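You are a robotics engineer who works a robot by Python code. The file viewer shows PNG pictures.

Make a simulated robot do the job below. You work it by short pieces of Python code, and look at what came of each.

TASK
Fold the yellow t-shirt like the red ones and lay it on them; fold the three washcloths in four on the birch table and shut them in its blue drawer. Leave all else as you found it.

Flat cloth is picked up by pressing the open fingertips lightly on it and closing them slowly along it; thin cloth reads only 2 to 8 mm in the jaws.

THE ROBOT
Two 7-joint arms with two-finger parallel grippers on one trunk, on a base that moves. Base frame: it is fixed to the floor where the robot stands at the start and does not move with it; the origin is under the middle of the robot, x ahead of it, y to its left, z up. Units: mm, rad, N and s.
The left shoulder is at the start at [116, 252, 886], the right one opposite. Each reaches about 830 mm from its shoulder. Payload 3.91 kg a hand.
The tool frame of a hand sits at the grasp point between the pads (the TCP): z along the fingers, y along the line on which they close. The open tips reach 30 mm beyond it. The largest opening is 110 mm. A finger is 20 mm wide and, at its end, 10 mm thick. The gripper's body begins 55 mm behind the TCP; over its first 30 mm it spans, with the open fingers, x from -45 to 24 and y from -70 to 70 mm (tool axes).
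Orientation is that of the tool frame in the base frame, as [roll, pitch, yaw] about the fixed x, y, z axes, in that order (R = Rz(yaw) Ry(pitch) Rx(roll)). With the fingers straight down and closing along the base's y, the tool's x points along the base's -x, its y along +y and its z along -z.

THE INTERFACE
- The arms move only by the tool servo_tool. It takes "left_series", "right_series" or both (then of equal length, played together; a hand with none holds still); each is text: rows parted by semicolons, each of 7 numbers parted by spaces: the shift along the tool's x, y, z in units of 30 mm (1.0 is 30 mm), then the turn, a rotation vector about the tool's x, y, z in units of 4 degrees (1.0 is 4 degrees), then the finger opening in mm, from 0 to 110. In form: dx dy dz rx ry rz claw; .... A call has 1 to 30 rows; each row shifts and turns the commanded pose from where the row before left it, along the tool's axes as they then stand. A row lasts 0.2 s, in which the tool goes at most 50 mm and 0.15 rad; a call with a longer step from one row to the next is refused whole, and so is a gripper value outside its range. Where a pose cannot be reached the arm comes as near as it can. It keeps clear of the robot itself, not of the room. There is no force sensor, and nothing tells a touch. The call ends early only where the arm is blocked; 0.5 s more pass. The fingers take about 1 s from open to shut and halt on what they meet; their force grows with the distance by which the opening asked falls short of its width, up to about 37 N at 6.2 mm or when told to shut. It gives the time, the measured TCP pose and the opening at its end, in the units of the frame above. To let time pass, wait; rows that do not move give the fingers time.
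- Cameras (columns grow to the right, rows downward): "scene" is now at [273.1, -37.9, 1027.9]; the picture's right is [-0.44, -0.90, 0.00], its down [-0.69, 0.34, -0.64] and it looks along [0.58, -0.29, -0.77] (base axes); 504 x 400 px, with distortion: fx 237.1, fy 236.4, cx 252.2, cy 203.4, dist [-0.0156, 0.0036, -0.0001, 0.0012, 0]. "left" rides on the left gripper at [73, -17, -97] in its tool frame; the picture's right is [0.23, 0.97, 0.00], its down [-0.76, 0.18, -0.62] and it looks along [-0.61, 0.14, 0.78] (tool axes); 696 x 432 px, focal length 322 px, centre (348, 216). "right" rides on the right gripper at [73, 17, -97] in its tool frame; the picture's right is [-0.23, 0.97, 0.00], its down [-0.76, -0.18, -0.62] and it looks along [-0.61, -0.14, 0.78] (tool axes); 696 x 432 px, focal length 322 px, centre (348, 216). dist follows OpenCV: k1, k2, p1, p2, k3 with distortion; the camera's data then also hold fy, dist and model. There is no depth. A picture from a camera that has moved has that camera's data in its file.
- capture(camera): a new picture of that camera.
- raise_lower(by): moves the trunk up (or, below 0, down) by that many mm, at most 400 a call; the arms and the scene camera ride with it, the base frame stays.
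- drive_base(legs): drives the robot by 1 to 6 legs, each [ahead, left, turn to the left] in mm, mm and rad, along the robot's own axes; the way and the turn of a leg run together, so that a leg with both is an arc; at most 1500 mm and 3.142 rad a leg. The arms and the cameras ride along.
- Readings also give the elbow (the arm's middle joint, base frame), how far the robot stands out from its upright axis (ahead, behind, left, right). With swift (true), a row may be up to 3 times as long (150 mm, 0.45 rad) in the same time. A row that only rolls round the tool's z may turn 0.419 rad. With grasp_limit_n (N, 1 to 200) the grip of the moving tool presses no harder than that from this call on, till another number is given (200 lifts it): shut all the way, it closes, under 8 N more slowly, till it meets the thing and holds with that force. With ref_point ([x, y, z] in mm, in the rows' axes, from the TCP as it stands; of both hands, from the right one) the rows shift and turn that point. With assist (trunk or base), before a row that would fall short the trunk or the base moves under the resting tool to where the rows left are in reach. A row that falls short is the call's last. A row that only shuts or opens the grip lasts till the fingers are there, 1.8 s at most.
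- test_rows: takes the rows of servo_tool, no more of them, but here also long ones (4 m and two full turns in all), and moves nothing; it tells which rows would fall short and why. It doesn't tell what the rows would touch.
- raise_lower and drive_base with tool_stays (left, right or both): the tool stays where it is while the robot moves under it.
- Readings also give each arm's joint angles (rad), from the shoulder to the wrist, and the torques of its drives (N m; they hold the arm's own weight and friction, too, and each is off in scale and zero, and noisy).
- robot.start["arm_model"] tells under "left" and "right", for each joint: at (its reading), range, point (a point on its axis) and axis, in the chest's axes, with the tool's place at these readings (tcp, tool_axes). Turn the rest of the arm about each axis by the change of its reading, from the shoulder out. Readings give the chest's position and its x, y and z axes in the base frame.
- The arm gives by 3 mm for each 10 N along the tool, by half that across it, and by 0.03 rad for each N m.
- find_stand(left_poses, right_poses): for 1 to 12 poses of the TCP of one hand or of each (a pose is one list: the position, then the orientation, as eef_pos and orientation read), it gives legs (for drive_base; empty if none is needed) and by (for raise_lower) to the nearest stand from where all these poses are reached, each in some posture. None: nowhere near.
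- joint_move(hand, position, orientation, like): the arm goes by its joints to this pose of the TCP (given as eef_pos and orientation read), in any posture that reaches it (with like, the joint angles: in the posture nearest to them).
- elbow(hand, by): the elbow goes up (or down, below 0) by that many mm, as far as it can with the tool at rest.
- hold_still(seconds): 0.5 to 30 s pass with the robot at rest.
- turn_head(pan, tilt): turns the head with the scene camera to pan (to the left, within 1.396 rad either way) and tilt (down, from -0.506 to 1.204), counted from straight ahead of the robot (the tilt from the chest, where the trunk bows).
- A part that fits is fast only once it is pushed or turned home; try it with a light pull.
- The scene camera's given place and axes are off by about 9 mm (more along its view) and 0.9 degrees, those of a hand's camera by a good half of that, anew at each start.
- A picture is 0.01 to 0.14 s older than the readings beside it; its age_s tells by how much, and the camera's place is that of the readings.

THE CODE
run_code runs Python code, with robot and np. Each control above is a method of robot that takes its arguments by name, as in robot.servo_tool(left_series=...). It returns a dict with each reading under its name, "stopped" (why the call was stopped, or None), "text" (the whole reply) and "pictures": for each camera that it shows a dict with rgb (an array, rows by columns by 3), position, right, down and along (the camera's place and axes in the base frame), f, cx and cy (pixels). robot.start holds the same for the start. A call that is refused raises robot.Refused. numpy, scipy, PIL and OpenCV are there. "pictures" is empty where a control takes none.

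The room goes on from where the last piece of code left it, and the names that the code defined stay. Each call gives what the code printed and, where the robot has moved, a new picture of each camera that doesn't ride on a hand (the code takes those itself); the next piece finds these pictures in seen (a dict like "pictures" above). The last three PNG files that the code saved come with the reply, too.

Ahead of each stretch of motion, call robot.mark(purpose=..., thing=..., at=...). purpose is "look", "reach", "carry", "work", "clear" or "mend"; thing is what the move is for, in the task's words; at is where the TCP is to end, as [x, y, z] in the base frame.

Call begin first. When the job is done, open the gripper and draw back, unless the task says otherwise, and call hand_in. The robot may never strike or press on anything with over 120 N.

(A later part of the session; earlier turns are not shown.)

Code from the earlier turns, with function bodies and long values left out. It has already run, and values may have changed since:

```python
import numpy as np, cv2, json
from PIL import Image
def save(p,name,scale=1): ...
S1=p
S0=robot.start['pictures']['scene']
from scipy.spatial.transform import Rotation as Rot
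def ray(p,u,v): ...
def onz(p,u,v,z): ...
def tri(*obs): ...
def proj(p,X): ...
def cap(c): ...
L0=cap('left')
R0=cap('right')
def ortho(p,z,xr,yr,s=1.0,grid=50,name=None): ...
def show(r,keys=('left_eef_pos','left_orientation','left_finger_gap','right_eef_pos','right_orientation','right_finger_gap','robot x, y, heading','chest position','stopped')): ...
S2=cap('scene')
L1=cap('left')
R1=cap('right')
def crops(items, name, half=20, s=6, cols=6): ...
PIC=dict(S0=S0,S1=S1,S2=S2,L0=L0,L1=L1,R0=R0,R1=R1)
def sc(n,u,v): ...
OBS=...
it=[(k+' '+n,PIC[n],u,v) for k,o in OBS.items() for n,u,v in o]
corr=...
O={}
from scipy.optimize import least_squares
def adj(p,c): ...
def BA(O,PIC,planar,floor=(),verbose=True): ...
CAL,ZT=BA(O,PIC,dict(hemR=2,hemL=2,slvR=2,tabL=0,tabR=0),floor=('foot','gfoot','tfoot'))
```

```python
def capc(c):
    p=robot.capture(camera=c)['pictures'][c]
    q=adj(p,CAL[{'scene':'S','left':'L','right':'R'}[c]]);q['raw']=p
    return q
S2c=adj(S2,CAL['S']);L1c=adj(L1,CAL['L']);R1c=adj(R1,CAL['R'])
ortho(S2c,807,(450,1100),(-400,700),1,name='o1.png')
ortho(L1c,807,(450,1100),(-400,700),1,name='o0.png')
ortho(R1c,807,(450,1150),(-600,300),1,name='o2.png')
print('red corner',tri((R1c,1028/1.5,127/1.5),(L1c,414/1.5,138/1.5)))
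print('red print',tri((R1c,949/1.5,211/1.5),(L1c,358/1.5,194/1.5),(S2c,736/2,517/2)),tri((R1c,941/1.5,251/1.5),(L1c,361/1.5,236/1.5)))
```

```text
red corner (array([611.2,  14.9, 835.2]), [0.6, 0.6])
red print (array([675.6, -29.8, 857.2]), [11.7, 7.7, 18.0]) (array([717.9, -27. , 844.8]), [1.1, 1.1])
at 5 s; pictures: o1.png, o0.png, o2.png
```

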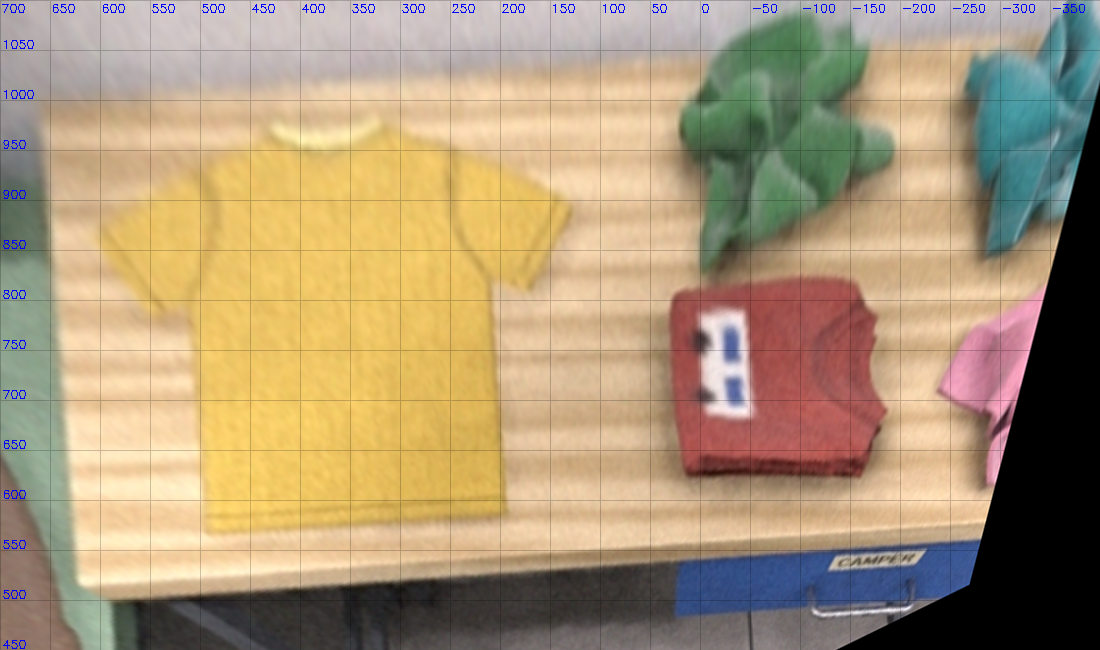

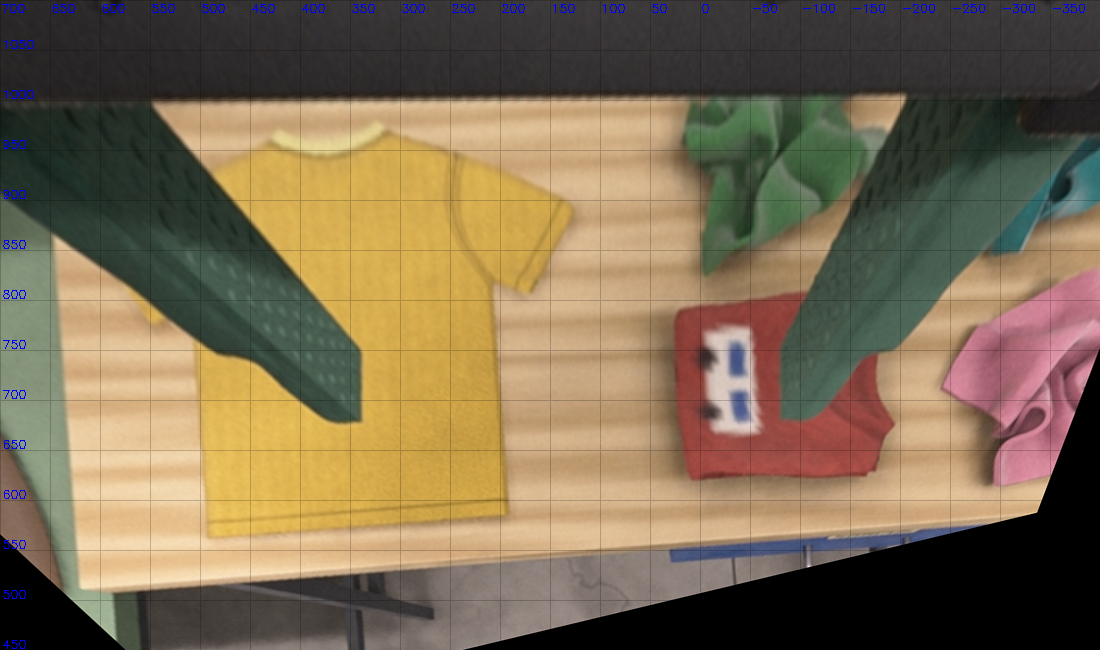

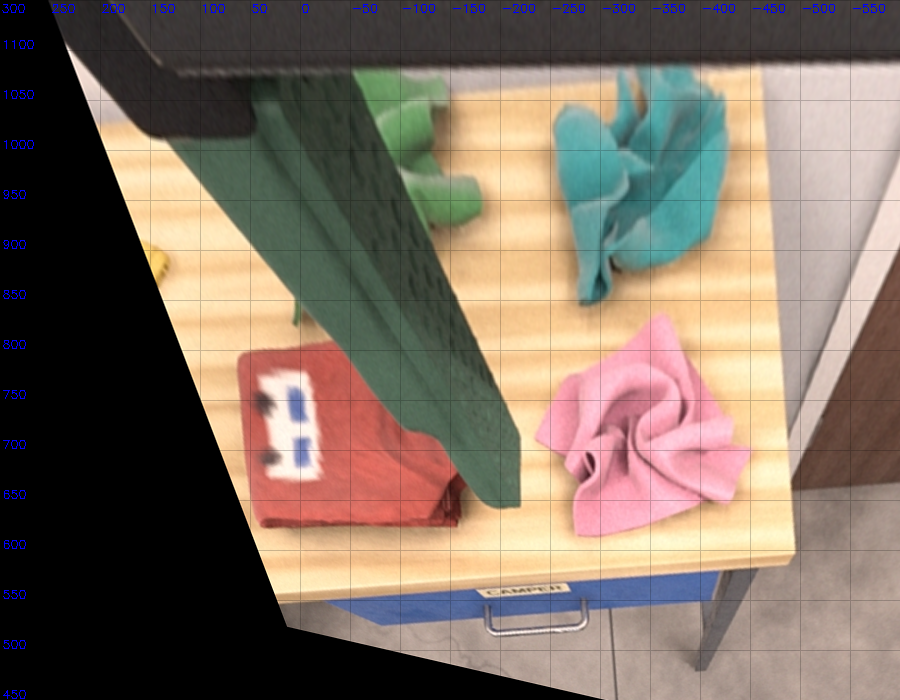

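```python
robot.mark(purpose="look",thing="floor in front of the birch table",at=[516.2,97.9,1183.8])
r=robot.turn_head(pan=0.0,tilt=1.15)
S3=capc('scene');save(S3,'scene.png',2)
print({k:v for k,v in S3.items() if k not in('rgb','raw')})
TH=np.arctan2(596.3-516.3,622.9+495);T0=np.array([560.9,0,0])
RT=Rot.from_euler('z',TH).as_matrix()
def W(u,v,z): return T0+RT@np.array([u,v,z],float)
def T(X): return (np.array(X,float)-T0)@RT
S0c=adj(S0,CAL['S']);S1c=adj(S1,CAL['S'])
print('skirting',T(onz(S0c,437/2,428/2,0)),T(onz(S0c,110/2,577/2,0)),T(onz(S1c,680/2,606/2,0)))
print('base?',onz(S0c,110/2,795/2,200),onz(S0c,110/2,795/2,400))
for k,X in dict(hemR=[587.5,193.1,808],hemL=[567,490.9,807],slvR=[893.5,128.8,807],tabL=[516.3,622.9,805],tabR=[596.3,-495,805],drLL=[568.7,16.2,652],drLR=[600.7,-427.5,653],gfoot=[332,649,0],tfoot=[558,585,0]).items(): print(k,T(X).round(1))
```

```text
{'position': array([ 178.34392902,    2.63803981, 1267.19595729]), 'right': array([ 0.00518906, -0.99985231, -0.01641759]), 'down': array([-0.91490002,  0.00187448, -0.40359343]), 'along': array([ 0.40356473,  0.01712611, -0.91475397]), 'f': 237.1, 'cx': 252.2, 'cy': 203.4, 'fy': 236.4, 'dist': array([-0.0156,  0.0036, -0.0001,  0.0012,  0.    ]), 'model': 'radial', 'age_s': 0.046}
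skirting [ 484.94023018 -233.48529722    0.        ] [477.1088904  565.60054092   0.        ] [499.29322026 -60.41125675   0.        ]
base? [515.19520727 460.66208263 200.        ] [456.68856961 339.69767509 400.        ]
hemR [ 40.3 190.7 808. ]
hemL [ 41.1 489.2 807. ]
slvR [340.9 104.7 807. ]
tabL [ -0.  624.5 805. ]
tabR [  -0.  -496.3  805. ]
drLL [  8.9  15.6 652. ]
drLR [   9.2 -429.3  653. ]
gfoot [-182.   663.7    0. ]
tfoot [ 38.9 583.7   0. ]
at 7 s; pictures: scene, scene.png
```

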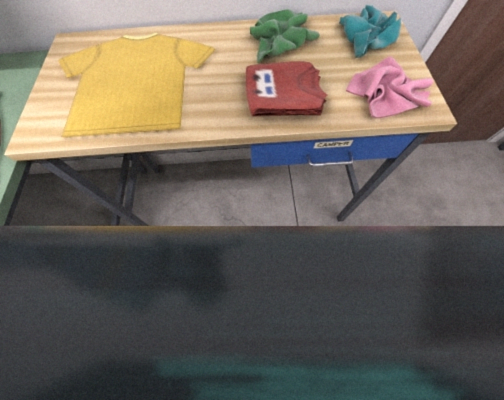

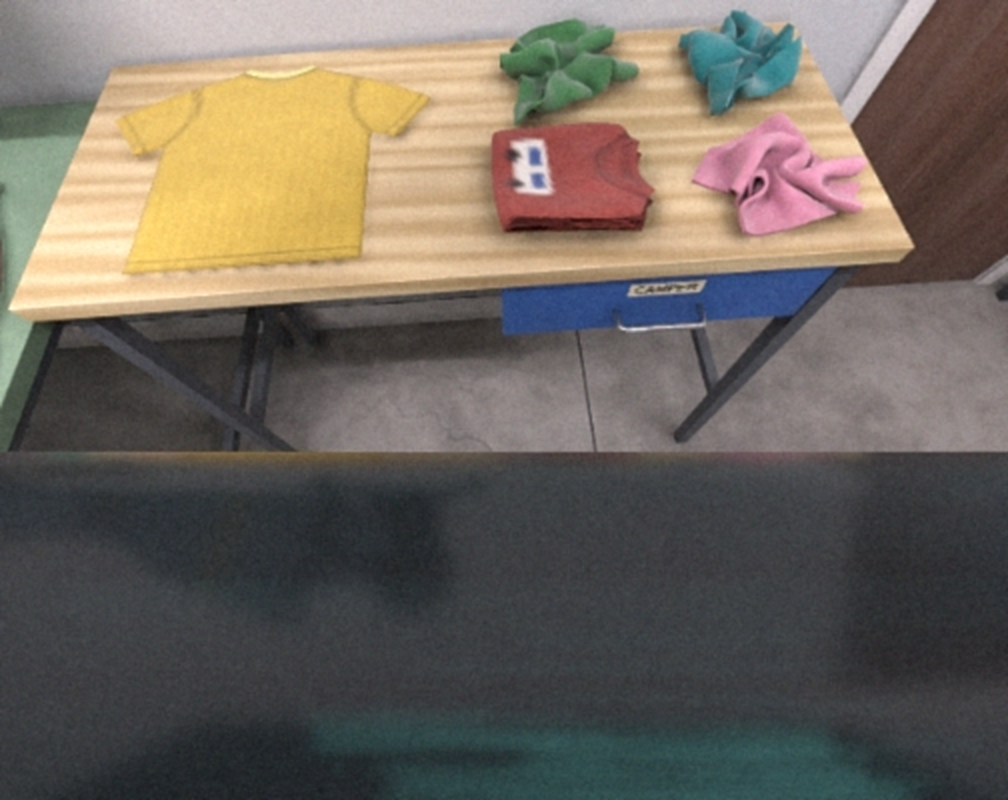

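```python
AM=robot.start['arm_model']
def fk_chest(h,q):
    m=AM[h];R=np.eye(3);t=np.zeros(3);pts=[];axs=[]
    for i in range(7):
        a=np.array(m['axis'][i]);a=a/np.linalg.norm(a);p=np.array(m['point'][i])
        pts.append(R@p+t);axs.append(R@a)
        Ri=Rot.from_rotvec(a*(q[i]-m['at'][i])).as_matrix()
        t=R@(p-Ri@p)+t;R=R@Ri
    return R@np.array(m['tcp'])+t,R@np.array(m['tool_axes']).T,np.array(pts),np.array(axs)
def chest_of(r): return np.array(r['chest position']),np.array(r['chest axes']).T
def fk(h,q,ch):
    p,R,pts,axs=fk_chest(h,q);c,C=ch
    return c+C@p,C@R,c+pts@C.T,axs@C.T
for h in('left','right'):
    p,R,pts,axs=fk(h,r[h+'_joint angles'],chest_of(r));print(p,r[h+'_eef_pos'],Rot.from_matrix(R).as_euler('xyz'),pts.round(0))
def ik(h,p,R,ch,q0,it=60):
    q=np.array(q0,float);rg=np.array(AM[h]['range']);mid=rg.mean(1);half=(rg[:,1]-rg[:,0])/2
    for _ in range(it):
        pp,RR,pts,axs=fk(h,q,ch)
        e=np.concatenate([(p-pp)/300,Rot.from_matrix(R@RR.T).as_rotvec()])
        J=np.vstack([np.cross(axs,pp-pts).T/300,axs.T])
        Ji=J.T@np.linalg.inv(J@J.T+1e-3*np.eye(6))
        s=(q-mid)/half
        dq=Ji@e+(np.eye(7)-Ji@J)@(-0.1*s**5)
        n=np.abs(dq).max()
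        if n>0.25:dq*=0.25/n
        q=np.clip(q+dq,rg[:,0]+.02,rg[:,1]-.02)
    pp,RR,pts,axs=fk(h,q,ch)
    return q,np.linalg.norm(p-pp),np.linalg.norm(Rot.from_matrix(R@RR.T).as_rotvec()),pts
S3T=None
def orthoT(p,z,ur,vr,s=1.0,grid=50,name=None):
    q=dict(p);q['position']=T(p['position'])
    for k in('right','down','along'): q[k]=np.array(p[k])@RT
    return ortho(q,z,ur,vr,s,grid,name)
orthoT(S3,807,(-30,520),(50,650),1.8,name='o1.png')
a=orthoT(L1c,842,(0,300),(-260,80),2);b=orthoT(R1c,842,(0,300),(-260,80),2);c=orthoT(S3,842,(0,300),(-260,80),2)
Image.fromarray(np.hstack([a,c])).save('o2.png')
```

```text
[ 516.09706604   98.19795749 1184.06356232] [515.9, 97.6, 1184.6] [-3.13980382  0.00509067 -3.13656585] [[  64.  182. 1136.]
 [  64.  252. 1136.]
 [ 154.  285. 1162.]
 [ 372.  335. 1236.]
 [ 435.  269. 1284.]
 [ 515.   98. 1374.]
 [ 516.   98. 1319.]]
[ 475.83098337 -378.39791673 1158.09024061] [475.6, -378.6, 1157.4] [3.1410177  0.00876219 3.14094942] [[  64. -182. 1136.]
 [  64. -252. 1136.]
 [  92. -325. 1197.]
 [ 185. -486. 1341.]
 [ 285. -466. 1356.]
 [ 474. -378. 1348.]
 [ 475. -379. 1293.]]
at 7 s; pictures: o1.png, o2.png
```

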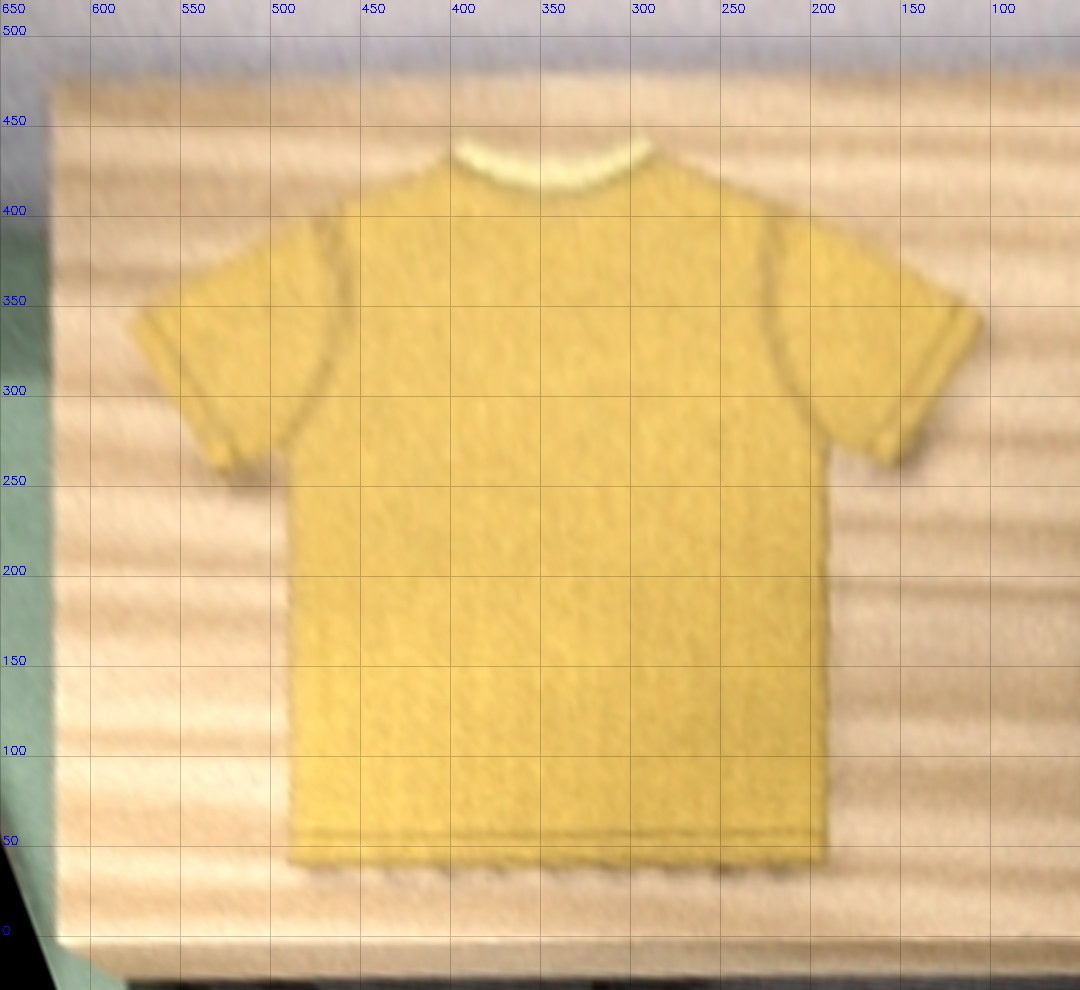

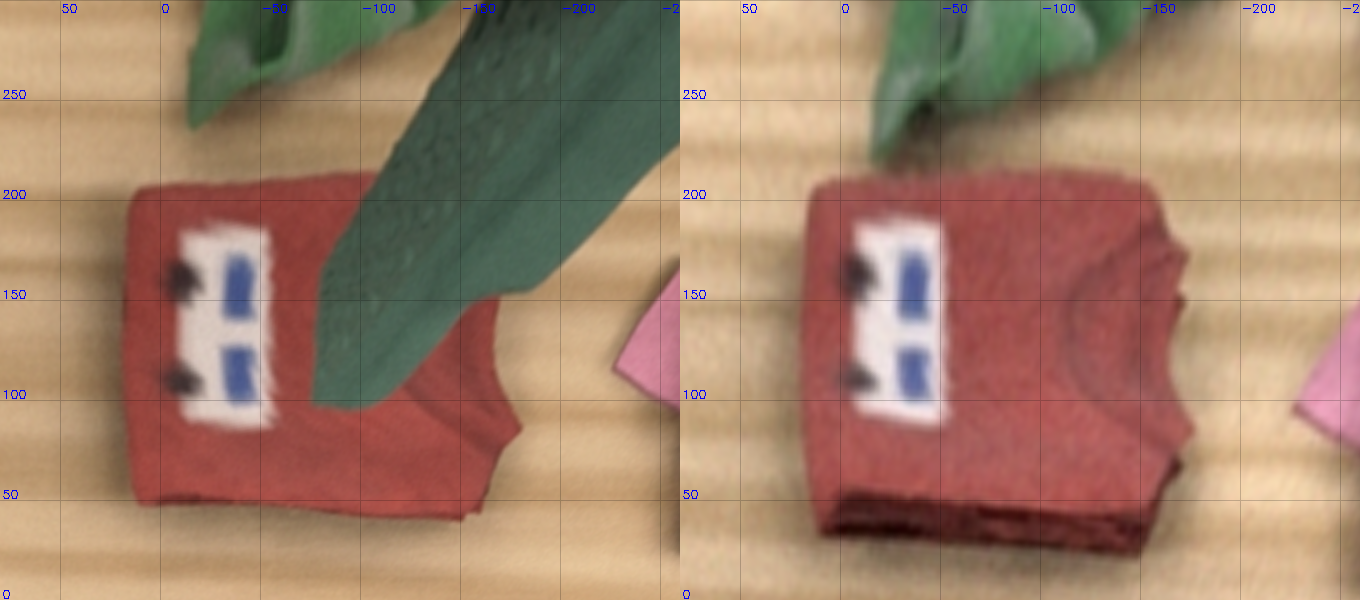

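```python
def onu(p,a,b,u):
    o,d=ray(p,a,b);o=T(o);d=d@RT;return o+d*(u-o[0])/d[0]
print('bracket foot',onu(S2c,390/2,267/2,500),'shelf back',onu(S2c,396/2,200/2,500))
for u in (200,250,300,350): print(u,onu(S1c,181/2,15/2,u).round(0),onu(L1c,1044/1.5,630/1.5,u).round(0))
def RH(pitch=0,roll=0,yaw=0):
    # table frame. pitch: fingers point away from robot; roll: fingers point to +v; yaw first about the tool's own axis (ccw from above)
    return Rot.from_euler('x',roll,degrees=True).as_matrix()@Rot.from_euler('y',-pitch,degrees=True).as_matrix()@Rot.from_euler('z',yaw,degrees=True).as_matrix()@np.diag([-1.,1,-1])
def chestT(u,v,h,yaw=0):
    f=h/250;x=101.4+(46.4-101.4)*f;z=899.4+(1144.6-899.4)*f;b=.7325+(.4696-.7325)*f
    Rz=Rot.from_euler('z',yaw).as_matrix()
    return np.array([u,v,0])+Rz@np.array([x,0,z]),Rz@Rot.from_euler('y',b).as_matrix()
def tcp(tip,R): return np.array(tip,float)-30*R[:,2]
qL=r['left_joint angles'];qR=r['right_joint angles']
tests=[('right',(325,130,807),RH(15)),('right',(325,260,900),RH(15,-5)),('right',(325,370,815),RH(20,-10)),
('left',(62,210,807),RH(0)),('left',(62,290,815),RH(0,-25)),
('left',(325,550,807),RH(15)),('left',(325,310,815),RH(20,10)),('right',(62,470,807),RH(0)),('right',(62,390,815),RH(0,25)),
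('left',(395,400,807),RH(0,-20,90)),('right',(395,280,807),RH(0,20,-90)),('left',(395,400,807),RH(0,-20,-90)),('right',(395,280,807),RH(0,20,90))]
for st in [(-280,290,250),(-280,290,130),(-230,290,250),(-230,290,130)]:
    ch=chestT(*st);print(st)
    for h,tip,R in tests:
        q,ep,er,pts=ik(h,tcp(tip,R),R,ch,qL if h=='left' else qR)
        print('  ',h,tip,round(ep,1),round(er,3),q.round(2),pts[3].round(0))
```

```text
bracket foot [500.         698.24338252 981.33273107] shelf back [ 500.          659.87546484 1121.42535499]
200 [ 200.  634. 1113.] [ 200.  502. 1159.]
250 [ 250.  695. 1120.] [ 250.  569. 1138.]
300 [ 300.  755. 1127.] [ 300.  636. 1117.]
350 [ 350.  816. 1134.] [ 350.  703. 1096.]
(-280, 290, 250)
   right (325, 130, 807) 55.7 0.107 [-1.04  2.55  1.12  1.53  1.39 -1.03  1.14] [  75. -126. 1140.]
   right (325, 260, 900) 193.5 0.371 [-1.    2.55  1.35  1.51  1.4  -1.39  1.31] [  75. -125. 1159.]
   right (325, 370, 815) 351.4 0.65 [-1.13  2.55  1.32  1.52  1.17 -1.49  1.61] [  76. -125. 1119.]
   left (62, 210, 807) 0.0 0.0 [ 1.92 -0.01 -1.79  1.8  -1.74  1.39 -1.3 ] [ 113.  508. 1088.]
   left (62, 290, 815) 0.0 0.0 [ 1.63  0.55 -1.57  2.21 -2.02  1.17 -1.49] [  58.  692. 1017.]
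   left (325, 550, 807) 0.0 0.0 [ 1.86  0.76 -1.64  1.56 -1.91  1.2  -2.26] [  42.  749. 1085.]
   left (325, 310, 815) 0.0 0.0 [ 1.96  0.08 -1.83  1.28 -1.96  1.35 -1.86] [ 117.  540. 1103.]
   right (62, 470, 807) 335.3 0.799 [-1.13  2.55  1.34  1.96  1.39 -1.38  2.18] [  76. -125. 1120.]
   right (62, 390, 815) 233.4 0.726 [-0.52  2.55  0.54  2.3   2.84  0.42  0.47] [  36. -136. 1271.]
   left (395, 400, 807) 0.0 0.0 [ 1.8   0.2  -1.44  0.64 -1.45  1.3  -1.2 ] [ 108.  578. 1061.]
   right (395, 280, 807) 258.7 0.418 [-1.13  2.55  1.28  0.99  1.97 -1.03  2.26] [  75. -125. 1118.]
   left (395, 400, 807) 1.0 1.345 [ 1.77  0.2  -1.33  0.66 -1.56  1.33 -2.98] [ 106.  579. 1053.]
   right (395, 280, 807) 258.7 0.417 [-1.13  2.55  1.29  0.99  1.96 -1.04 -0.88] [  75. -125. 1118.]
(-280, 290, 130)
   right (325, 130, 807) 11.4 0.025 [-0.7   2.55  1.21  1.7   1.53 -1.22  1.14] [  93. -126. 1084.]
   right (325, 260, 900) 168.1 0.349 [-0.67  2.55  1.43  1.56  1.6  -1.52  1.28] [  89. -124. 1100.]
   right (325, 370, 815) 309.9 0.62 [-0.86  2.55  1.43  1.6   1.34 -1.61  1.6 ] [ 100. -124. 1045.]
   left (62, 210, 807) 0.0 0.0 [ 2.3  -0.01 -1.63  1.92 -1.47  1.47 -1.22] [ 139.  507. 1056.]
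   left (62, 290, 815) 0.0 0.0 [ 2.02  0.53 -1.44  2.37 -1.73  1.28 -1.31] [108. 686. 976.]
   left (325, 550, 807) 0.0 0.0 [ 2.15  0.84 -1.54  1.74 -1.78  1.43 -2.23] [  53.  771. 1014.]
   left (325, 310, 815) 0.0 0.0 [ 2.31  0.14 -1.75  1.47 -1.8   1.51 -1.83] [ 140.  560. 1058.]
   right (62, 470, 807) 299.9 0.79 [-0.8   2.55  1.47  2.02  1.67 -1.37  2.19] [  97. -124. 1065.]
   right (62, 390, 815) 196.3 0.707 [-0.04  2.55  0.72  2.33  2.14  0.02  1.63] [  -3. -132. 1233.]
   left (395, 400, 807) 0.0 0.0 [ 2.1   0.37 -1.44  1.01 -1.39  1.42 -0.95] [130. 633. 999.]
   right (395, 280, 807) 202.7 0.349 [-0.9   2.55  1.41  1.12  1.94 -1.21  2.38] [ 101. -124. 1034.]
   left (395, 400, 807) 0.6 1.096 [ 2.02  0.35 -1.25  1.01 -1.55  1.51 -2.98] [130. 629. 977.]
   right (395, 280, 807) 202.8 0.348 [-0.91  2.55  1.43  1.12  1.92 -1.23 -0.76] [ 101. -124. 1031.]
(-230, 290, 250)
   right (325, 130, 807) 23.9 0.053 [-0.98  2.55  1.06  1.75  1.31 -1.02  1.31] [ 124. -127. 1155.]
   right (325, 260, 900) 160.6 0.334 [-0.98  2.55  1.34  1.69  1.39 -1.41  1.44] [ 125. -125. 1165.]
   right (325, 370, 815) 325.3 0.639 [-1.13  2.55  1.31  1.65  1.16 -1.54  1.73] [ 126. -125. 1119.]
   left (62, 210, 807) 0.0 0.0 [ 1.91 -0.05 -1.81  1.92 -1.77  1.39 -1.14] [ 162.  496. 1087.]
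   left (62, 290, 815) 0.0 0.0 [ 1.59  0.54 -1.61  2.35 -2.13  1.22 -1.33] [ 104.  689. 1005.]
   left (325, 550, 807) 0.0 0.0 [ 1.82  0.86 -1.63  1.78 -1.98  1.23 -2.14] [  67.  776. 1083.]
   left (325, 310, 815) 0.0 0.0 [ 1.99  0.13 -1.86  1.51 -1.98  1.39 -1.69] [ 167.  557. 1110.]
   right (62, 470, 807) 334.3 0.853 [-1.13  2.55  1.33  2.07  1.36 -1.41  2.36] [ 126. -125. 1120.]
   right (62, 390, 815) 243.4 0.795 [-0.47  2.55  0.64  2.47  2.84  0.64  0.27] [  79. -134. 1284.]
   left (395, 400, 807) 0.0 0.0 [ 1.77  0.41 -1.47  1.1  -1.51  1.24 -0.94] [ 141.  646. 1055.]
   right (395, 280, 807) 200.9 0.342 [-1.13  2.55  1.26  1.19  1.9  -0.98  2.39] [ 125. -125. 1117.]
   left (395, 400, 807) 0.5 1.1 [ 1.74  0.4  -1.39  1.1  -1.57  1.28 -2.98] [ 139.  645. 1046.]
   right (395, 280, 807) 200.8 0.34 [-1.13  2.55  1.27  1.19  1.89 -0.99 -0.75] [ 125. -125. 1118.]
(-230, 290, 130)
   right (325, 130, 807) 0.0 0.0 [-0.63  2.52  1.14  1.91  1.51 -1.19  1.28] [ 132. -135. 1102.]
   right (325, 260, 900) 137.9 0.314 [-0.63  2.55  1.43  1.72  1.62 -1.52  1.41] [ 136. -124. 1111.]
   right (325, 370, 815) 285.7 0.615 [-0.84  2.55  1.43  1.74  1.36 -1.63  1.72] [ 149. -124. 1050.]
   left (62, 210, 807) 0.0 0.0 [ 2.31 -0.06 -1.62  2.03 -1.47  1.45 -1.06] [ 186.  491. 1060.]
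   left (62, 290, 815) 5.3 0.014 [ 2.04  0.49 -1.47  2.49 -1.79  1.29 -1.12] [165. 672. 979.]
   left (325, 550, 807) 0.0 0.0 [ 2.14  0.94 -1.52  1.95 -1.8   1.46 -2.12] [  79.  794. 1010.]
   left (325, 310, 815) 0.0 0.0 [ 2.34  0.18 -1.76  1.67 -1.78  1.53 -1.67] [ 188.  573. 1067.]
   right (62, 470, 807) 296.9 0.841 [-0.75  2.55  1.47  2.13  1.67 -1.32  2.35] [ 145. -124. 1077.]
   right (62, 390, 815) 205.2 0.749 [0.06 2.55 0.77 2.47 2.67 0.13 1.18] [  25. -131. 1251.]
   left (395, 400, 807) 0.0 0.0 [ 2.09  0.51 -1.44  1.34 -1.42  1.39 -0.77] [164. 679. 995.]
   right (395, 280, 807) 148.7 0.274 [-0.86  2.55  1.38  1.33  1.92 -1.16  2.51] [ 150. -124. 1042.]
   left (395, 400, 807) 0.4 0.915 [ 1.97  0.49 -1.25  1.34 -1.55  1.49 -2.98] [163. 673. 966.]
   right (395, 280, 807) 148.5 0.272 [-0.88  2.55  1.41  1.33  1.89 -1.18 -0.63] [ 151. -124. 1038.]
at 7 s; pictures: none, as the robot has not moved
```

```python
rng=np.random.default_rng(0)
def ikall(h,p,R,ch,n=40):
    rg=np.array(AM[h]['range']);out=[]
    for i in range(n):
        q,ep,er,pts=ik(h,p,R,ch,rng.uniform(rg[:,0],rg[:,1]),80)
        if ep<1 and er<.01:
            mar=np.minimum(q-rg[:,0],rg[:,1]-q).min()
            if not any(np.abs(q-o[1]).max()<0.4 for o in out): out.append((mar,q,pts[3]))
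    return sorted(out,key=lambda o:-o[0])
ch=chestT(-260,290,250)
for h,tip,R in [('right',(325,130,807),RH(15)),('right',(325,370,815),RH(20,-10)),('left',(62,210,807),RH(0))]:
    print(h,tip)
    for m,q,e in ikall(h,tcp(tip,R),R,ch): print('  ',round(m,2),q.round(2),e.round(0))
print(qL,qR)
```

```text
right (325, 130, 807)
   0.73 [ 1.85  0.58 -1.64  1.61  1.16 -1.28  1.11] [  94. -118. 1077.]
   0.72 [ 1.83  0.58 -1.62  1.61 -1.99  1.29 -2.04] [  93. -119. 1073.]
   0.5 [ 1.56  0.54 -1.23  1.61  0.94 -1.51  0.98] [  74. -110. 1005.]
   0.2 [ 1.2   0.3  -0.65  1.61  0.52 -1.81  0.65] [ 37. -43. 910.]
right (325, 370, 815)
   0.2 [ 1.87 -0.2  -1.72  1.01  1.1  -1.44  1.26] [ 119.  132. 1077.]
   0.19 [ 1.93 -0.21 -1.82  1.01 -1.94  1.38 -1.86] [ 121.  135. 1093.]
   0.15 [ 1.52 -0.25 -1.11  1.01  0.43 -1.7   0.99] [ 84. 147. 989.]
left (62, 210, 807)
   0.35 [ 2.02 -0.05 -1.88  1.85 -1.68  1.28 -1.22] [ 135.  496. 1118.]
   0.18 [ 1.49 -0.   -1.44  1.85  1.06 -1.82  1.75] [ 90. 511. 965.]
[2.328, 0.335, -1.257, 1.375, -1.365, 2.011, -2.007] [0.044, 2.314, 0.565, 1.649, 2.231, -1.525, 0.433]
at 7 s; pictures: none, as the robot has not moved
```

```python
qRn=np.array([1.85,0.58,-1.64,1.61,1.16,-1.28,1.11])
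tests=[('right',(325,130,807),RH(10)),('right',(325,260,900),RH(10,-5)),('right',(325,380,815),RH(15,-15)),
('left',(62,210,807),RH(0)),('left',(62,290,815),RH(0,-25)),
('left',(325,550,807),RH(10)),('left',(325,300,815),RH(15,15)),('right',(62,470,807),RH(0)),('right',(62,390,815),RH(0,25)),
('left',(400,400,807),RH(0,-20,90)),('right',(400,280,807),RH(0,20,-90)),('left',(70,400,820),RH(25,-20,90)),('right',(70,280,820),RH(25,20,-90))]
for st in [(-250,300,250),(-250,340,250)]:
    ch=chestT(*st);print(st)
    for h,tip,R in tests:
        q,ep,er,pts=ik(h,tcp(tip,R),R,ch,qL if h=='left' else qRn)
        print('  ',h,tip,round(ep,1),round(er,3),q.round(2),pts[3].round(0))
```

```text
(-250, 300, 250)
   right (325, 130, 807) 0.0 0.0 [ 1.79  0.59 -1.55  1.58  1.21 -1.37  1.03] [  99. -112. 1064.]
   right (325, 260, 900) 0.0 0.0 [ 2.05  0.22 -1.64  1.41  1.39 -1.52  1.2 ] [ 146.    5. 1136.]
   right (325, 380, 815) 0.0 0.0 [ 1.83 -0.28 -1.64  0.85  1.07 -1.56  1.14] [ 118.  169. 1067.]
   left (62, 210, 807) 0.0 0.0 [ 1.91 -0.06 -1.8   1.84 -1.75  1.39 -1.21] [ 141.  502. 1087.]
   left (62, 290, 815) 0.0 0.0 [ 1.62  0.52 -1.6   2.28 -2.09  1.2  -1.37] [  92.  690. 1011.]
   left (325, 550, 807) 0.0 0.0 [ 1.86  0.77 -1.64  1.62 -1.85  1.27 -2.24] [  70.  761. 1086.]
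   left (325, 300, 815) 0.0 0.0 [ 1.97 -0.02 -1.85  1.21 -1.87  1.46 -1.87] [ 145.  515. 1105.]
   right (62, 470, 807) 0.0 0.0 [ 1.78 -0.28 -1.7   1.54  1.32 -1.51  1.84] [ 115.  167. 1052.]
   right (62, 390, 815) 0.0 0.0 [ 1.55  0.25 -1.54  2.1   1.01 -1.3   1.81] [106.  -7. 981.]
   left (400, 400, 807) 0.0 0.0 [ 1.79  0.3  -1.46  0.89 -1.48  1.26 -1.04] [ 132.  621. 1057.]
   right (400, 280, 807) 0.0 0.0 [ 1.73  0.08 -1.28  0.74  1.46 -1.32  2.15] [ 135.   49. 1043.]
   left (70, 400, 820) 53.9 0.138 [ 1.46  0.83 -1.66  2.49 -2.72  1.44  0.31] [ 19. 777. 998.]
   right (70, 280, 820) 0.0 0.0 [ 0.31 -0.04 -0.72  2.48 -0.16 -1.83  2.24] [-216.   81.  804.]
(-250, 340, 250)
   right (325, 130, 807) 0.0 0.0 [ 1.78  0.68 -1.53  1.61  1.22 -1.35  0.96] [  83.  -98. 1065.]
   right (325, 260, 900) 0.0 0.0 [ 2.05  0.33 -1.64  1.5   1.39 -1.52  1.17] [ 139.    9. 1136.]
   right (325, 380, 815) 0.0 0.0 [ 1.86 -0.13 -1.68  1.06  1.12 -1.56  1.21] [ 134.  162. 1073.]
   left (62, 210, 807) 0.0 0.0 [ 1.89 -0.17 -1.78  1.7  -1.74  1.41 -1.24] [ 133.  505. 1082.]
   left (62, 290, 815) 0.0 0.0 [ 1.66  0.38 -1.64  2.19 -2.09  1.18 -1.3 ] [ 111.  688. 1015.]
   left (325, 550, 807) 0.0 0.0 [ 1.87  0.68 -1.66  1.61 -1.86  1.28 -2.16] [  88.  777. 1086.]
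   left (325, 300, 815) 0.0 0.0 [ 1.95 -0.15 -1.83  1.06 -1.87  1.47 -1.9 ] [ 137.  513. 1098.]
   right (62, 470, 807) 0.0 0.0 [ 1.81 -0.16 -1.72  1.7   1.33 -1.5   1.88] [ 129.  170. 1057.]
   right (62, 390, 815) 0.0 0.0 [ 1.54  0.38 -1.53  2.19  1.02 -1.29  1.78] [ 96.  -8. 984.]
   left (400, 400, 807) 0.0 0.0 [ 1.79  0.21 -1.46  0.83 -1.49  1.25 -1.01] [ 137.  631. 1057.]
   right (400, 280, 807) 0.0 0.0 [ 1.72  0.19 -1.29  0.83  1.49 -1.33  2.13] [ 133.   53. 1040.]
   left (70, 400, 820) 27.5 0.072 [ 1.61  0.62 -1.79  2.49 -2.69  1.49  0.48] [  72.  763. 1010.]
   right (70, 280, 820) 23.8 0.071 [ 0.33  0.1  -0.64  2.49 -0.01 -1.84  2.29] [-208.   72.  803.]
at 7 s; pictures: none, as the robot has not moved
```

```python
STATE={'r':r}
def eul(R): return Rot.from_matrix(R).as_euler('xyz').tolist()
def Rof(e): return Rot.from_euler('xyz',e).as_matrix()
tgt=np.array([520,-230,1080.]);Rt=RH(10)
q,ep,er,pts=ik('right',tgt,Rt,chest_of(r),qRn);print(q.round(2),ep,er,pts[3])
robot.mark(purpose="reach",thing="yellow t-shirt",at=tgt.tolist())
r=robot.joint_move(hand='right',position=tgt.tolist(),orientation=eul(Rt),like=q.tolist())
print(r['text'])
```

```text
[ 2.31  0.81 -1.53  1.81  1.66 -1.66  1.  ] 0.008428323651007878 3.743673165512092e-05 [ 305.99861215 -471.9391964  1203.83035223]
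clock: 12.0
left_eef_pos: [516.0, 97.5, 1184.8]
left_orientation: [-3.138, 0.005, -3.138]
left_finger_gap: 110.0
left_joint angles: [2.323, 0.335, -1.253, 1.377, -1.368, 2.011, -2.007]
left_joint torques: [23.31, -0.49, 7.68, -1.8, 0.05, 0.04, -0.02]
left_elbow: [371.9, 334.0, 1237.1]
right_eef_pos: [519.8, -230.2, 1079.7]
right_orientation: [-3.14, 0.173, 3.14]
right_finger_gap: 110.0
right_joint angles: [2.255, 0.805, -1.464, 1.808, 1.634, -1.7, 1.009]
right_joint torques: [17.01, -1.57, 7.44, -0.54, 0.02, 0.0, -0.08]
right_elbow: [309.1, -471.0, 1194.0]
trunk travel left (down, up): [-400.0, 114.0]
robot x, y, heading: [1.3, -0.7, -0.003]
stands out: [570.0, 290.0, 410.0, 540.0]
chest position: [45.9, -0.3, 1146.0]
chest axes: [[0.8928, 0.0, -0.4504], [0.0, 1.0, 0.0], [0.4504, 0.0, 0.8928]]
head pan, tilt: [0.002, 1.15]
at 12 s; pictures: scene
```

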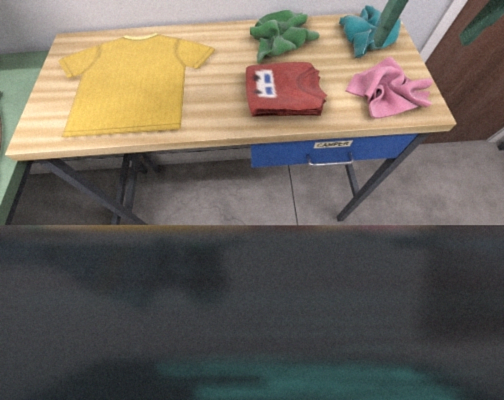

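```python
from scipy.interpolate import PchipInterpolator
CMD={}
def sync(r,hands=('left','right')):
    STATE['r']=r
    for h in hands:
        g=CMD[h][2] if h in CMD else 110
        CMD[h]=(np.array(r[h+'_eef_pos'],float),Rof(r[h+'_orientation']),g)
sync(r)
def traj(h,wps,lin=False):
    # wps: (nrows,pos,R,grip) in base frame, None keeps the value
    p,R,g=CMD[h];R0_=R;ts=[0];P=[p];Rv=[np.zeros(3)];G=[g];Rs=[R]
    for n,pp,RR,gg in wps:
        ts.append(ts[-1]+n);P.append(P[-1] if pp is None else np.array(pp,float));Rs.append(Rs[-1] if RR is None else RR)
        Rv.append(Rot.from_matrix(Rs[-1]@R0_.T).as_rotvec());G.append(G[-1] if gg is None else gg)
    t=np.arange(1,ts[-1]+1)
    if lin or len(ts)==2:
        f=lambda Y:np.stack([np.interp(t,ts,y) for y in np.array(Y).T],-1)
    else: f=lambda Y:PchipInterpolator(ts,np.array(Y),axis=0)(t)
    return [(a,Rot.from_rotvec(b).as_matrix()@R0_,c) for a,b,c in zip(f(P),f(Rv),np.interp(t,ts,G))]
def rows(h,poses):
    p,R,g=CMD[h];out=[]
    for pp,RR,gg in poses:
        d=R.T@(pp-p)/30;w=np.degrees(Rot.from_matrix(R.T@RR).as_rotvec())/4
        out.append(' '.join('%.4f'%x for x in(*d,*w))+' %.1f'%gg);p,R=pp,RR
    return '; '.join(out)
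def stat(r=None,tq=False):
    r=r or STATE['r']
    for h in('left','right'):
        p=np.array(r[h+'_eef_pos']);R=Rof(r[h+'_orientation'])
        print(h,'tip(T)',T(p+30*R[:,2]).round(1),'err',(p-CMD[h][0]).round(1),'rot err',round(float(np.linalg.norm(Rot.from_matrix(R@CMD[h][1].T).as_rotvec())),3),'gap',r[h+'_finger_gap'],'q',np.round(r[h+'_joint angles'],2),'elb',T(r[h+'_elbow']).round(0),r[h+'_joint torques'] if tq else '')
    print('t',r['clock'],'stopped',r['stopped'])
def play(left=None,right=None,test=False,quiet=False,**kw):
    ser={h:p for h,p in(('left',left),('right',right)) if p is not None}
    n=max(len(p) for p in ser.values())
    for h in ser: ser[h]=ser[h]+[ser[h][-1]]*(n-len(ser[h]))
    if test:
        assert n<=30
        print(robot.test_rows(**{h+'_series':rows(h,p) for h,p in ser.items()})['text']);return
    for i in range(0,n,30):
        r=robot.servo_tool(**{h+'_series':rows(h,p[i:i+30]) for h,p in ser.items()},**kw)
        for h,p in ser.items(): CMD[h]=p[i:i+30][-1]
        STATE['r']=r
        if r['stopped']:
            print('STOPPED',r['stopped']);print(r['text']);stat(r);sync(r,tuple(ser));return r
    if not quiet: stat(r)
    return r
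tl=traj('left',[(10,[400,20,1050],RH(0),34)])
robot.mark(purpose="reach",thing="yellow t-shirt",at=[400,20,1050])
play(left=tl,test=True)
r=play(left=tl)
print(r['text'])
```

```text
every row is in reach
left tip(T) [-158.6   31.8 1018.9] err [ 0.3  0.3 -1.1] rot err 0.004 gap 34.3 q [ 2.3   0.32 -1.52  1.9  -1.3   1.61 -1.54] elb [-158.  339. 1219.] 
right tip(T) [ -52.5 -227.  1050.3] err [-0.2  0.   0.2] rot err 0.003 gap 110.0 q [ 2.26  0.81 -1.46  1.81  1.64 -1.7   1.01] elb [-285. -452. 1194.] 
t 14.3 stopped None
clock: 14.3
left_eef_pos: [400.3, 20.3, 1048.9]
left_orientation: [3.14, 0.004, -3.141]
left_finger_gap: 34.3
left_joint angles: [2.295, 0.318, -1.525, 1.904, -1.304, 1.611, -1.545]
left_joint torques: [20.52, -0.5, 8.86, -2.88, 0.1, 0.02, -0.1]
left_elbow: [379.0, 327.1, 1218.9]
right_eef_pos: [519.6, -230.2, 1079.9]
right_orientation: [3.141, 0.173, 3.141]
right_finger_gap: 110.0
right_joint angles: [2.258, 0.806, -1.461, 1.806, 1.635, -1.702, 1.009]
right_joint torques: [16.86, -1.6, 7.62, -0.76, 0.03, 0.1, -0.12]
right_elbow: [309.1, -471.0, 1194.0]
left joints allow a turn about the tool's z of: [1.396, -4.887]
trunk travel left (down, up): [-400.0, 114.0]
robot x, y, heading: [1.3, -0.7, -0.003]
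stands out: [550.0, 290.0, 380.0, 540.0]
chest position: [46.0, -0.1, 1144.6]
chest axes: [[0.8921, 0.0, -0.4519], [0.0, 1.0, 0.0], [0.4519, 0.0, 0.8921]]
head pan, tilt: [0.002, 1.15]
at 14 s; pictures: scene
```

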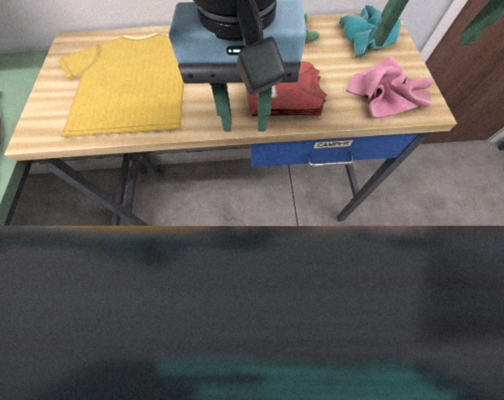

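```python
a=Image.fromarray(S2['rgb']).crop((0,50,220,190)).resize((1100,700),Image.BICUBIC);a.save('c1.png')
a=Image.fromarray(S1['rgb']).crop((0,0,220,140)).resize((1100,700),Image.BICUBIC);a.save('c2.png')
for pt in[(2,214),(48,222),(2,228)]: print(pt,T(onz(S2c,pt[0]/2,pt[1]/2,1121)).round(0),T(onz(S2c,pt[0]/2,pt[1]/2,1100)).round(0))
for pt in[(2,2),(2,25),(2,62),(120,20),(178,10),(140,45)]: print(pt,T(onz(S1c,pt[0]/2,pt[1]/2,1121)).round(0),T(onz(S1c,pt[0]/2,pt[1]/2,1100)).round(0))
```

```text
(2, 214) [ 159. 1336. 1121.] [ 214. 1474. 1100.]
(48, 222) [ 147. 1168. 1121.] [ 202. 1287. 1100.]
(2, 228) [  93. 1200. 1121.] [ 141. 1323. 1100.]
(2, 2) [  97.  748. 1121.] [  -7.  554. 1100.]
(2, 25) [ 203.  969. 1121.] [  69.  713. 1100.]
(2, 62) [ 701. 2002. 1121.] [ 426. 1453. 1100.]
(120, 20) [ 248.  802. 1121.] [ 101.  593. 1100.]
(178, 10) [ 223.  664. 1121.] [  83.  495. 1100.]
(140, 45) [ 528. 1169. 1121.] [ 302.  856. 1100.]
at 14 s; pictures: c1.png, c2.png
```

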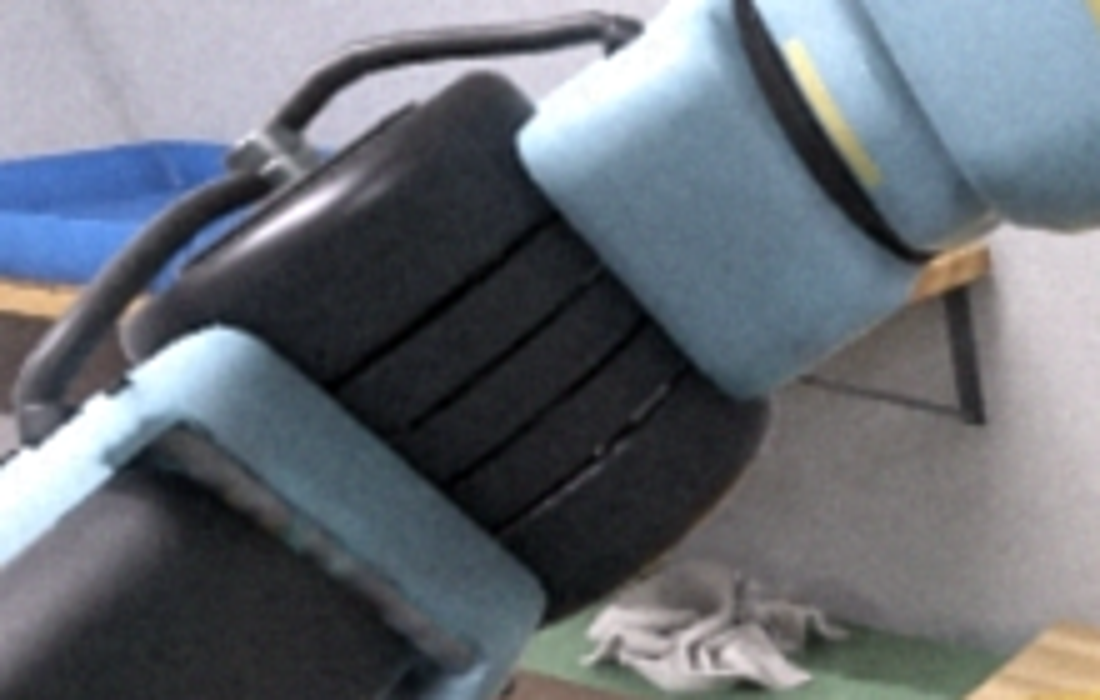

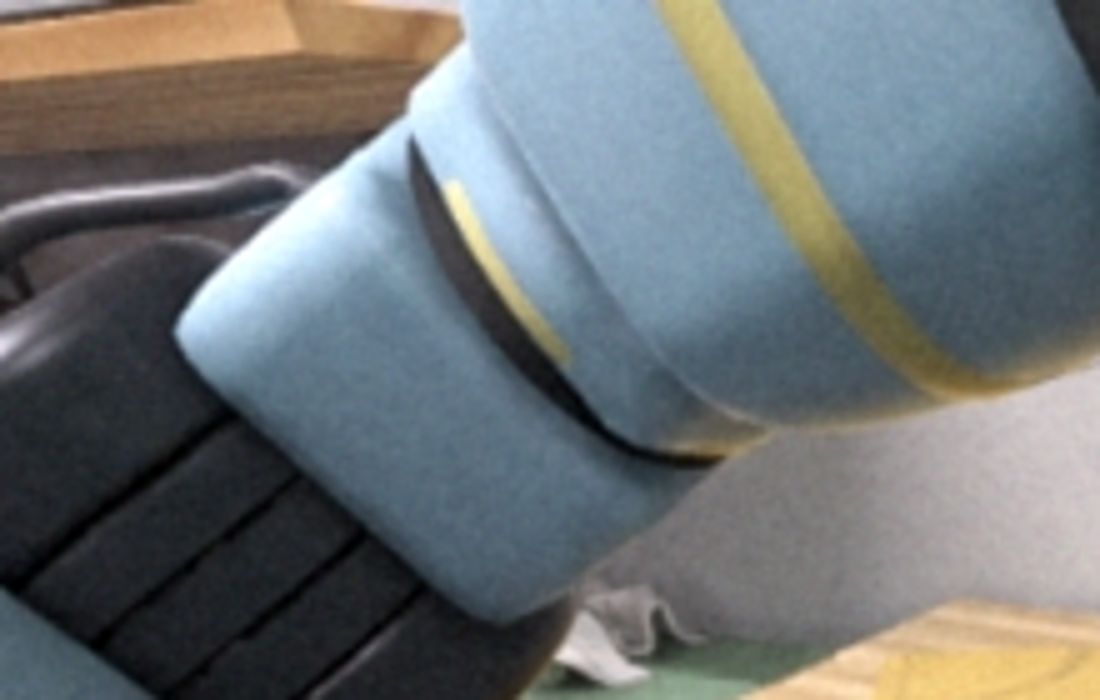

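```python
def ike(h,p,R,ch,q0,ez,it=120):
    q=np.array(q0,float);rg=np.array(AM[h]['range'])
    for _ in range(it):
        pp,RR,pts,axs=fk(h,q,ch)
        e=np.concatenate([(p-pp)/300,Rot.from_matrix(R@RR.T).as_rotvec(),[0.3*(ez-pts[3][2])/300]])
        Je=np.zeros(7);Je[:3]=np.cross(axs[:3],pts[3]-pts[:3])[:,2]/300*.3
        J=np.vstack([np.cross(axs,pp-pts).T/300,axs.T,Je])
        dq=J.T@np.linalg.solve(J@J.T+1e-4*np.eye(7),e)
        n=np.abs(dq).max()
        if n>0.2:dq*=0.2/n
        q=np.clip(q+dq,rg[:,0]+.02,rg[:,1]-.02)
        if n<1e-4:break
    pp,RR,pts,axs=fk(h,q,ch)
    return q,np.linalg.norm(p-pp),np.linalg.norm(Rot.from_matrix(R@RR.T).as_rotvec()),pts
def shelf_d(pts):
    P=np.vstack([np.linspace(pts[i],pts[j],12) for i,j in((1,3),(3,4),(4,5),(5,6))])
    lo=np.array([145,655,1100]);hi=np.array([500,1400,1200])
    return np.linalg.norm(np.maximum(0,np.maximum(lo-P,P-hi)),axis=1).min()
tl=[('left',(62,210,807),RH(0)),('left',(62,290,815),RH(0,-25)),('left',(325,550,807),RH(15)),('left',(325,430,900),RH(15)),('left',(325,300,815),RH(15,15)),('left',(400,400,807),RH(0,-15,90)),('left',(240,400,960),RH(0,-15,90)),('left',(70,400,820),RH(0,-15,90))]
for st in [(-250,270,250),(-250,270,150)]:
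    ch=chestT(*st);print(st)
    for h,tip,R in tl:
        s=''
        for ez in(1060,1000,940):
            q,ep,er,pts=ike(h,tcp(tip,R),R,ch,[1.9,.3,-1.6,1.6,-1.7,1.4,-1.5],ez)
            s+=' | %s e%.0f q2 %.2f q4 %.2f q6 %.2f d%.0f'%(pts[3].round(0),ep,q[1],q[3],q[5],shelf_d(pts))
        print('  ',tip,s)
```

```text
(-250, 270, 250)
   (62, 210, 807)  | [ 139.  507. 1060.] e0 q2 0.04 q4 1.94 q6 1.49 d153 | [ 119.  512. 1000.] e0 q2 0.06 q4 1.94 q6 1.70 d175 | [ 85. 505. 940.] e0 q2 0.04 q4 1.94 q6 1.91 d221
   (62, 290, 815)  | [  95.  686. 1060.] e0 q2 0.60 q4 2.33 q6 1.03 d64 | [  68.  691. 1000.] e0 q2 0.62 q4 2.33 q6 1.23 d124 | [ 33. 681. 940.] e0 q2 0.58 q4 2.33 q6 1.43 d182
   (325, 550, 807)  | [  41.  755. 1060.] e0 q2 0.86 q4 1.69 q6 1.29 d60 | [  27.  741. 1000.] e0 q2 0.79 q4 1.69 q6 1.48 d95 | [ 14. 705. 940.] e0 q2 0.64 q4 1.69 q6 1.68 d122
   (325, 430, 900)  | [  98.  682. 1060.] e0 q2 0.58 q4 1.72 q6 1.64 d36 | [  89.  655. 1000.] e0 q2 0.48 q4 1.72 q6 1.83 d92 | [ 75. 597. 940.] e10 q2 0.28 q4 1.72 q6 1.99 d158
   (325, 300, 815)  | [ 140.  523. 1060.] e0 q2 0.09 q4 1.31 q6 1.62 d138 | [ 120.  515. 1000.] e0 q2 0.06 q4 1.31 q6 1.80 d173 | [ 81. 477. 940.] e6 q2 -0.06 q4 1.31 q6 1.94 d238
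   (400, 400, 807)  | [ 130.  601. 1060.] e0 q2 0.33 q4 0.92 q6 1.32 d69 | [ 115.  574. 1000.] e0 q2 0.22 q4 0.92 q6 1.58 d132 | [ 93. 480. 956.] e24 q2 -0.13 q4 0.94 q6 1.85 d216
   (240, 400, 960)  | [  87.  700. 1060.] e0 q2 0.64 q4 1.86 q6 1.73 d18 | [  86.  661. 1000.] e0 q2 0.49 q4 1.86 q6 1.97 d73 | [ 81. 568. 940.] e73 q2 0.17 q4 1.86 q6 1.99 d144
   (70, 400, 820)  | [  34.  762. 1060.] e0 q2 0.89 q4 2.42 q6 1.26 d98 | [   8.  758. 1000.] e0 q2 0.87 q4 2.42 q6 1.46 d135 | [-21. 737. 940.] e0 q2 0.77 q4 2.42 q6 1.67 d171
(-250, 270, 150)
   (62, 210, 807)  | [ 168.  498. 1060.] e0 q2 0.02 q4 2.04 q6 1.46 d160 | [ 167.  499. 1000.] e0 q2 0.02 q4 2.04 q6 1.67 d182 | [154. 492. 940.] e0 q2 -0.00 q4 2.04 q6 1.88 d218
   (62, 290, 815)  | [ 128.  681. 1060.] e0 q2 0.58 q4 2.48 q6 1.01 d43 | [ 125.  685. 1000.] e0 q2 0.60 q4 2.48 q6 1.21 d101 | [115. 678. 940.] e0 q2 0.57 q4 2.48 q6 1.41 d155
   (325, 550, 807)  | [  57.  771. 1060.] e0 q2 0.93 q4 1.85 q6 1.28 d52 | [  54.  772. 1000.] e0 q2 0.93 q4 1.85 q6 1.48 d90 | [ 53. 757. 940.] e0 q2 0.85 q4 1.85 q6 1.68 d113
   (325, 430, 900)  | [ 120.  695. 1060.] e0 q2 0.64 q4 1.78 q6 1.63 d29 | [ 127.  680. 1000.] e0 q2 0.58 q4 1.78 q6 1.84 d79 | [131. 646. 940.] e14 q2 0.44 q4 1.78 q6 1.99 d131
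   (325, 300, 815)  | [ 168.  534. 1060.] e0 q2 0.13 q4 1.48 q6 1.62 d127 | [ 167.  536. 1000.] e0 q2 0.13 q4 1.48 q6 1.83 d155 | [155. 521. 940.] e6 q2 0.08 q4 1.48 q6 1.99 d201
   (400, 400, 807)  | [ 149.  633. 1060.] e0 q2 0.43 q4 1.16 q6 1.26 d46 | [ 148.  634. 1000.] e0 q2 0.43 q4 1.16 q6 1.48 d102 | [143. 609. 940.] e0 q2 0.33 q4 1.16 q6 1.73 d163
   (240, 400, 960)  | [ 108.  713. 1060.] e0 q2 0.69 q4 1.86 q6 1.69 d9 | [ 124.  685. 1000.] e0 q2 0.58 q4 1.86 q6 1.92 d57 | [137. 628. 940.] e46 q2 0.37 q4 1.85 q6 1.99 d113
   (70, 400, 820)  | [  63.  765. 1060.] e24 q2 0.90 q4 2.49 q6 1.22 d72 | [  62.  765. 1000.] e21 q2 0.90 q4 2.49 q6 1.42 d104 | [ 58. 752. 940.] e19 q2 0.84 q4 2.49 q6 1.62 d138
at 14 s; pictures: none, as the robot has not moved
```

```python
def leg_to(u,v,yaw=0):
    x,y,hd=STATE['r']['robot x, y, heading'];P=W(u,v,0)[:2];dth=TH+yaw-hd
    d=P-np.array([x,y]);a=hd+dth/2;k=1 if abs(dth)<1e-4 else (dth/2)/np.sin(dth/2)
    return [float(k*(np.cos(a)*d[0]+np.sin(a)*d[1])),float(k*(-np.sin(a)*d[0]+np.cos(a)*d[1])),float(dth)]
lg=leg_to(-250,215);print(lg)
robot.mark(purpose="reach",thing="yellow t-shirt",at=W(150,235,1049).tolist())
r=robot.drive_base(legs=[lg]);print(r['text']);sync(r)
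print(T([*r['robot x, y, heading'][:2],0]))
S4=capc('scene');L4=capc('left');R4=capc('right')
save(L4,'left.png',1.5);save(R4,'right.png',1.5)
a=orthoT(S4,807,(-30,520),(-100,650),1);b=orthoT(L4,807,(-30,520),(-100,650),1)
Image.fromarray(np.hstack([a,b])).save('o1.png')
```

```text
[301.5385375390409, 187.14487237427835, 0.07444096255317742]
clock: 16.9
left_eef_pos: [690.1, 247.3, 1049.4]
left_orientation: [3.142, 0.002, -3.07]
left_finger_gap: 34.3
left_joint angles: [2.295, 0.319, -1.524, 1.906, -1.302, 1.611, -1.545]
left_joint torques: [21.12, -0.84, 8.81, -2.64, 0.08, 0.07, -0.07]
left_elbow: [645.9, 551.9, 1219.2]
right_eef_pos: [827.9, 6.0, 1079.8]
right_orientation: [-3.141, 0.173, -3.07]
right_finger_gap: 110.0
right_joint angles: [2.258, 0.805, -1.461, 1.806, 1.635, -1.702, 1.007]
right_joint torques: [16.5, -1.4, 7.49, -0.86, 0.03, 0.08, -0.12]
right_elbow: [634.9, -250.1, 1193.9]
trunk travel left (down, up): [-399.0, 115.0]
robot x, y, heading: [293.8, 196.4, 0.072]
stands out: [550.0, 290.0, 380.0, 540.0]
chest position: [338.8, 200.8, 1144.9]
chest axes: [[0.8896, 0.0643, -0.4522], [-0.0722, 0.9974, -0.0001], [0.451, 0.0327, 0.8919]]
head pan, tilt: [0.002, 1.15]
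[-252.39960305  214.9646724     0.        ]
at 17 s; pictures: scene, left.png, right.png, o1.png
```

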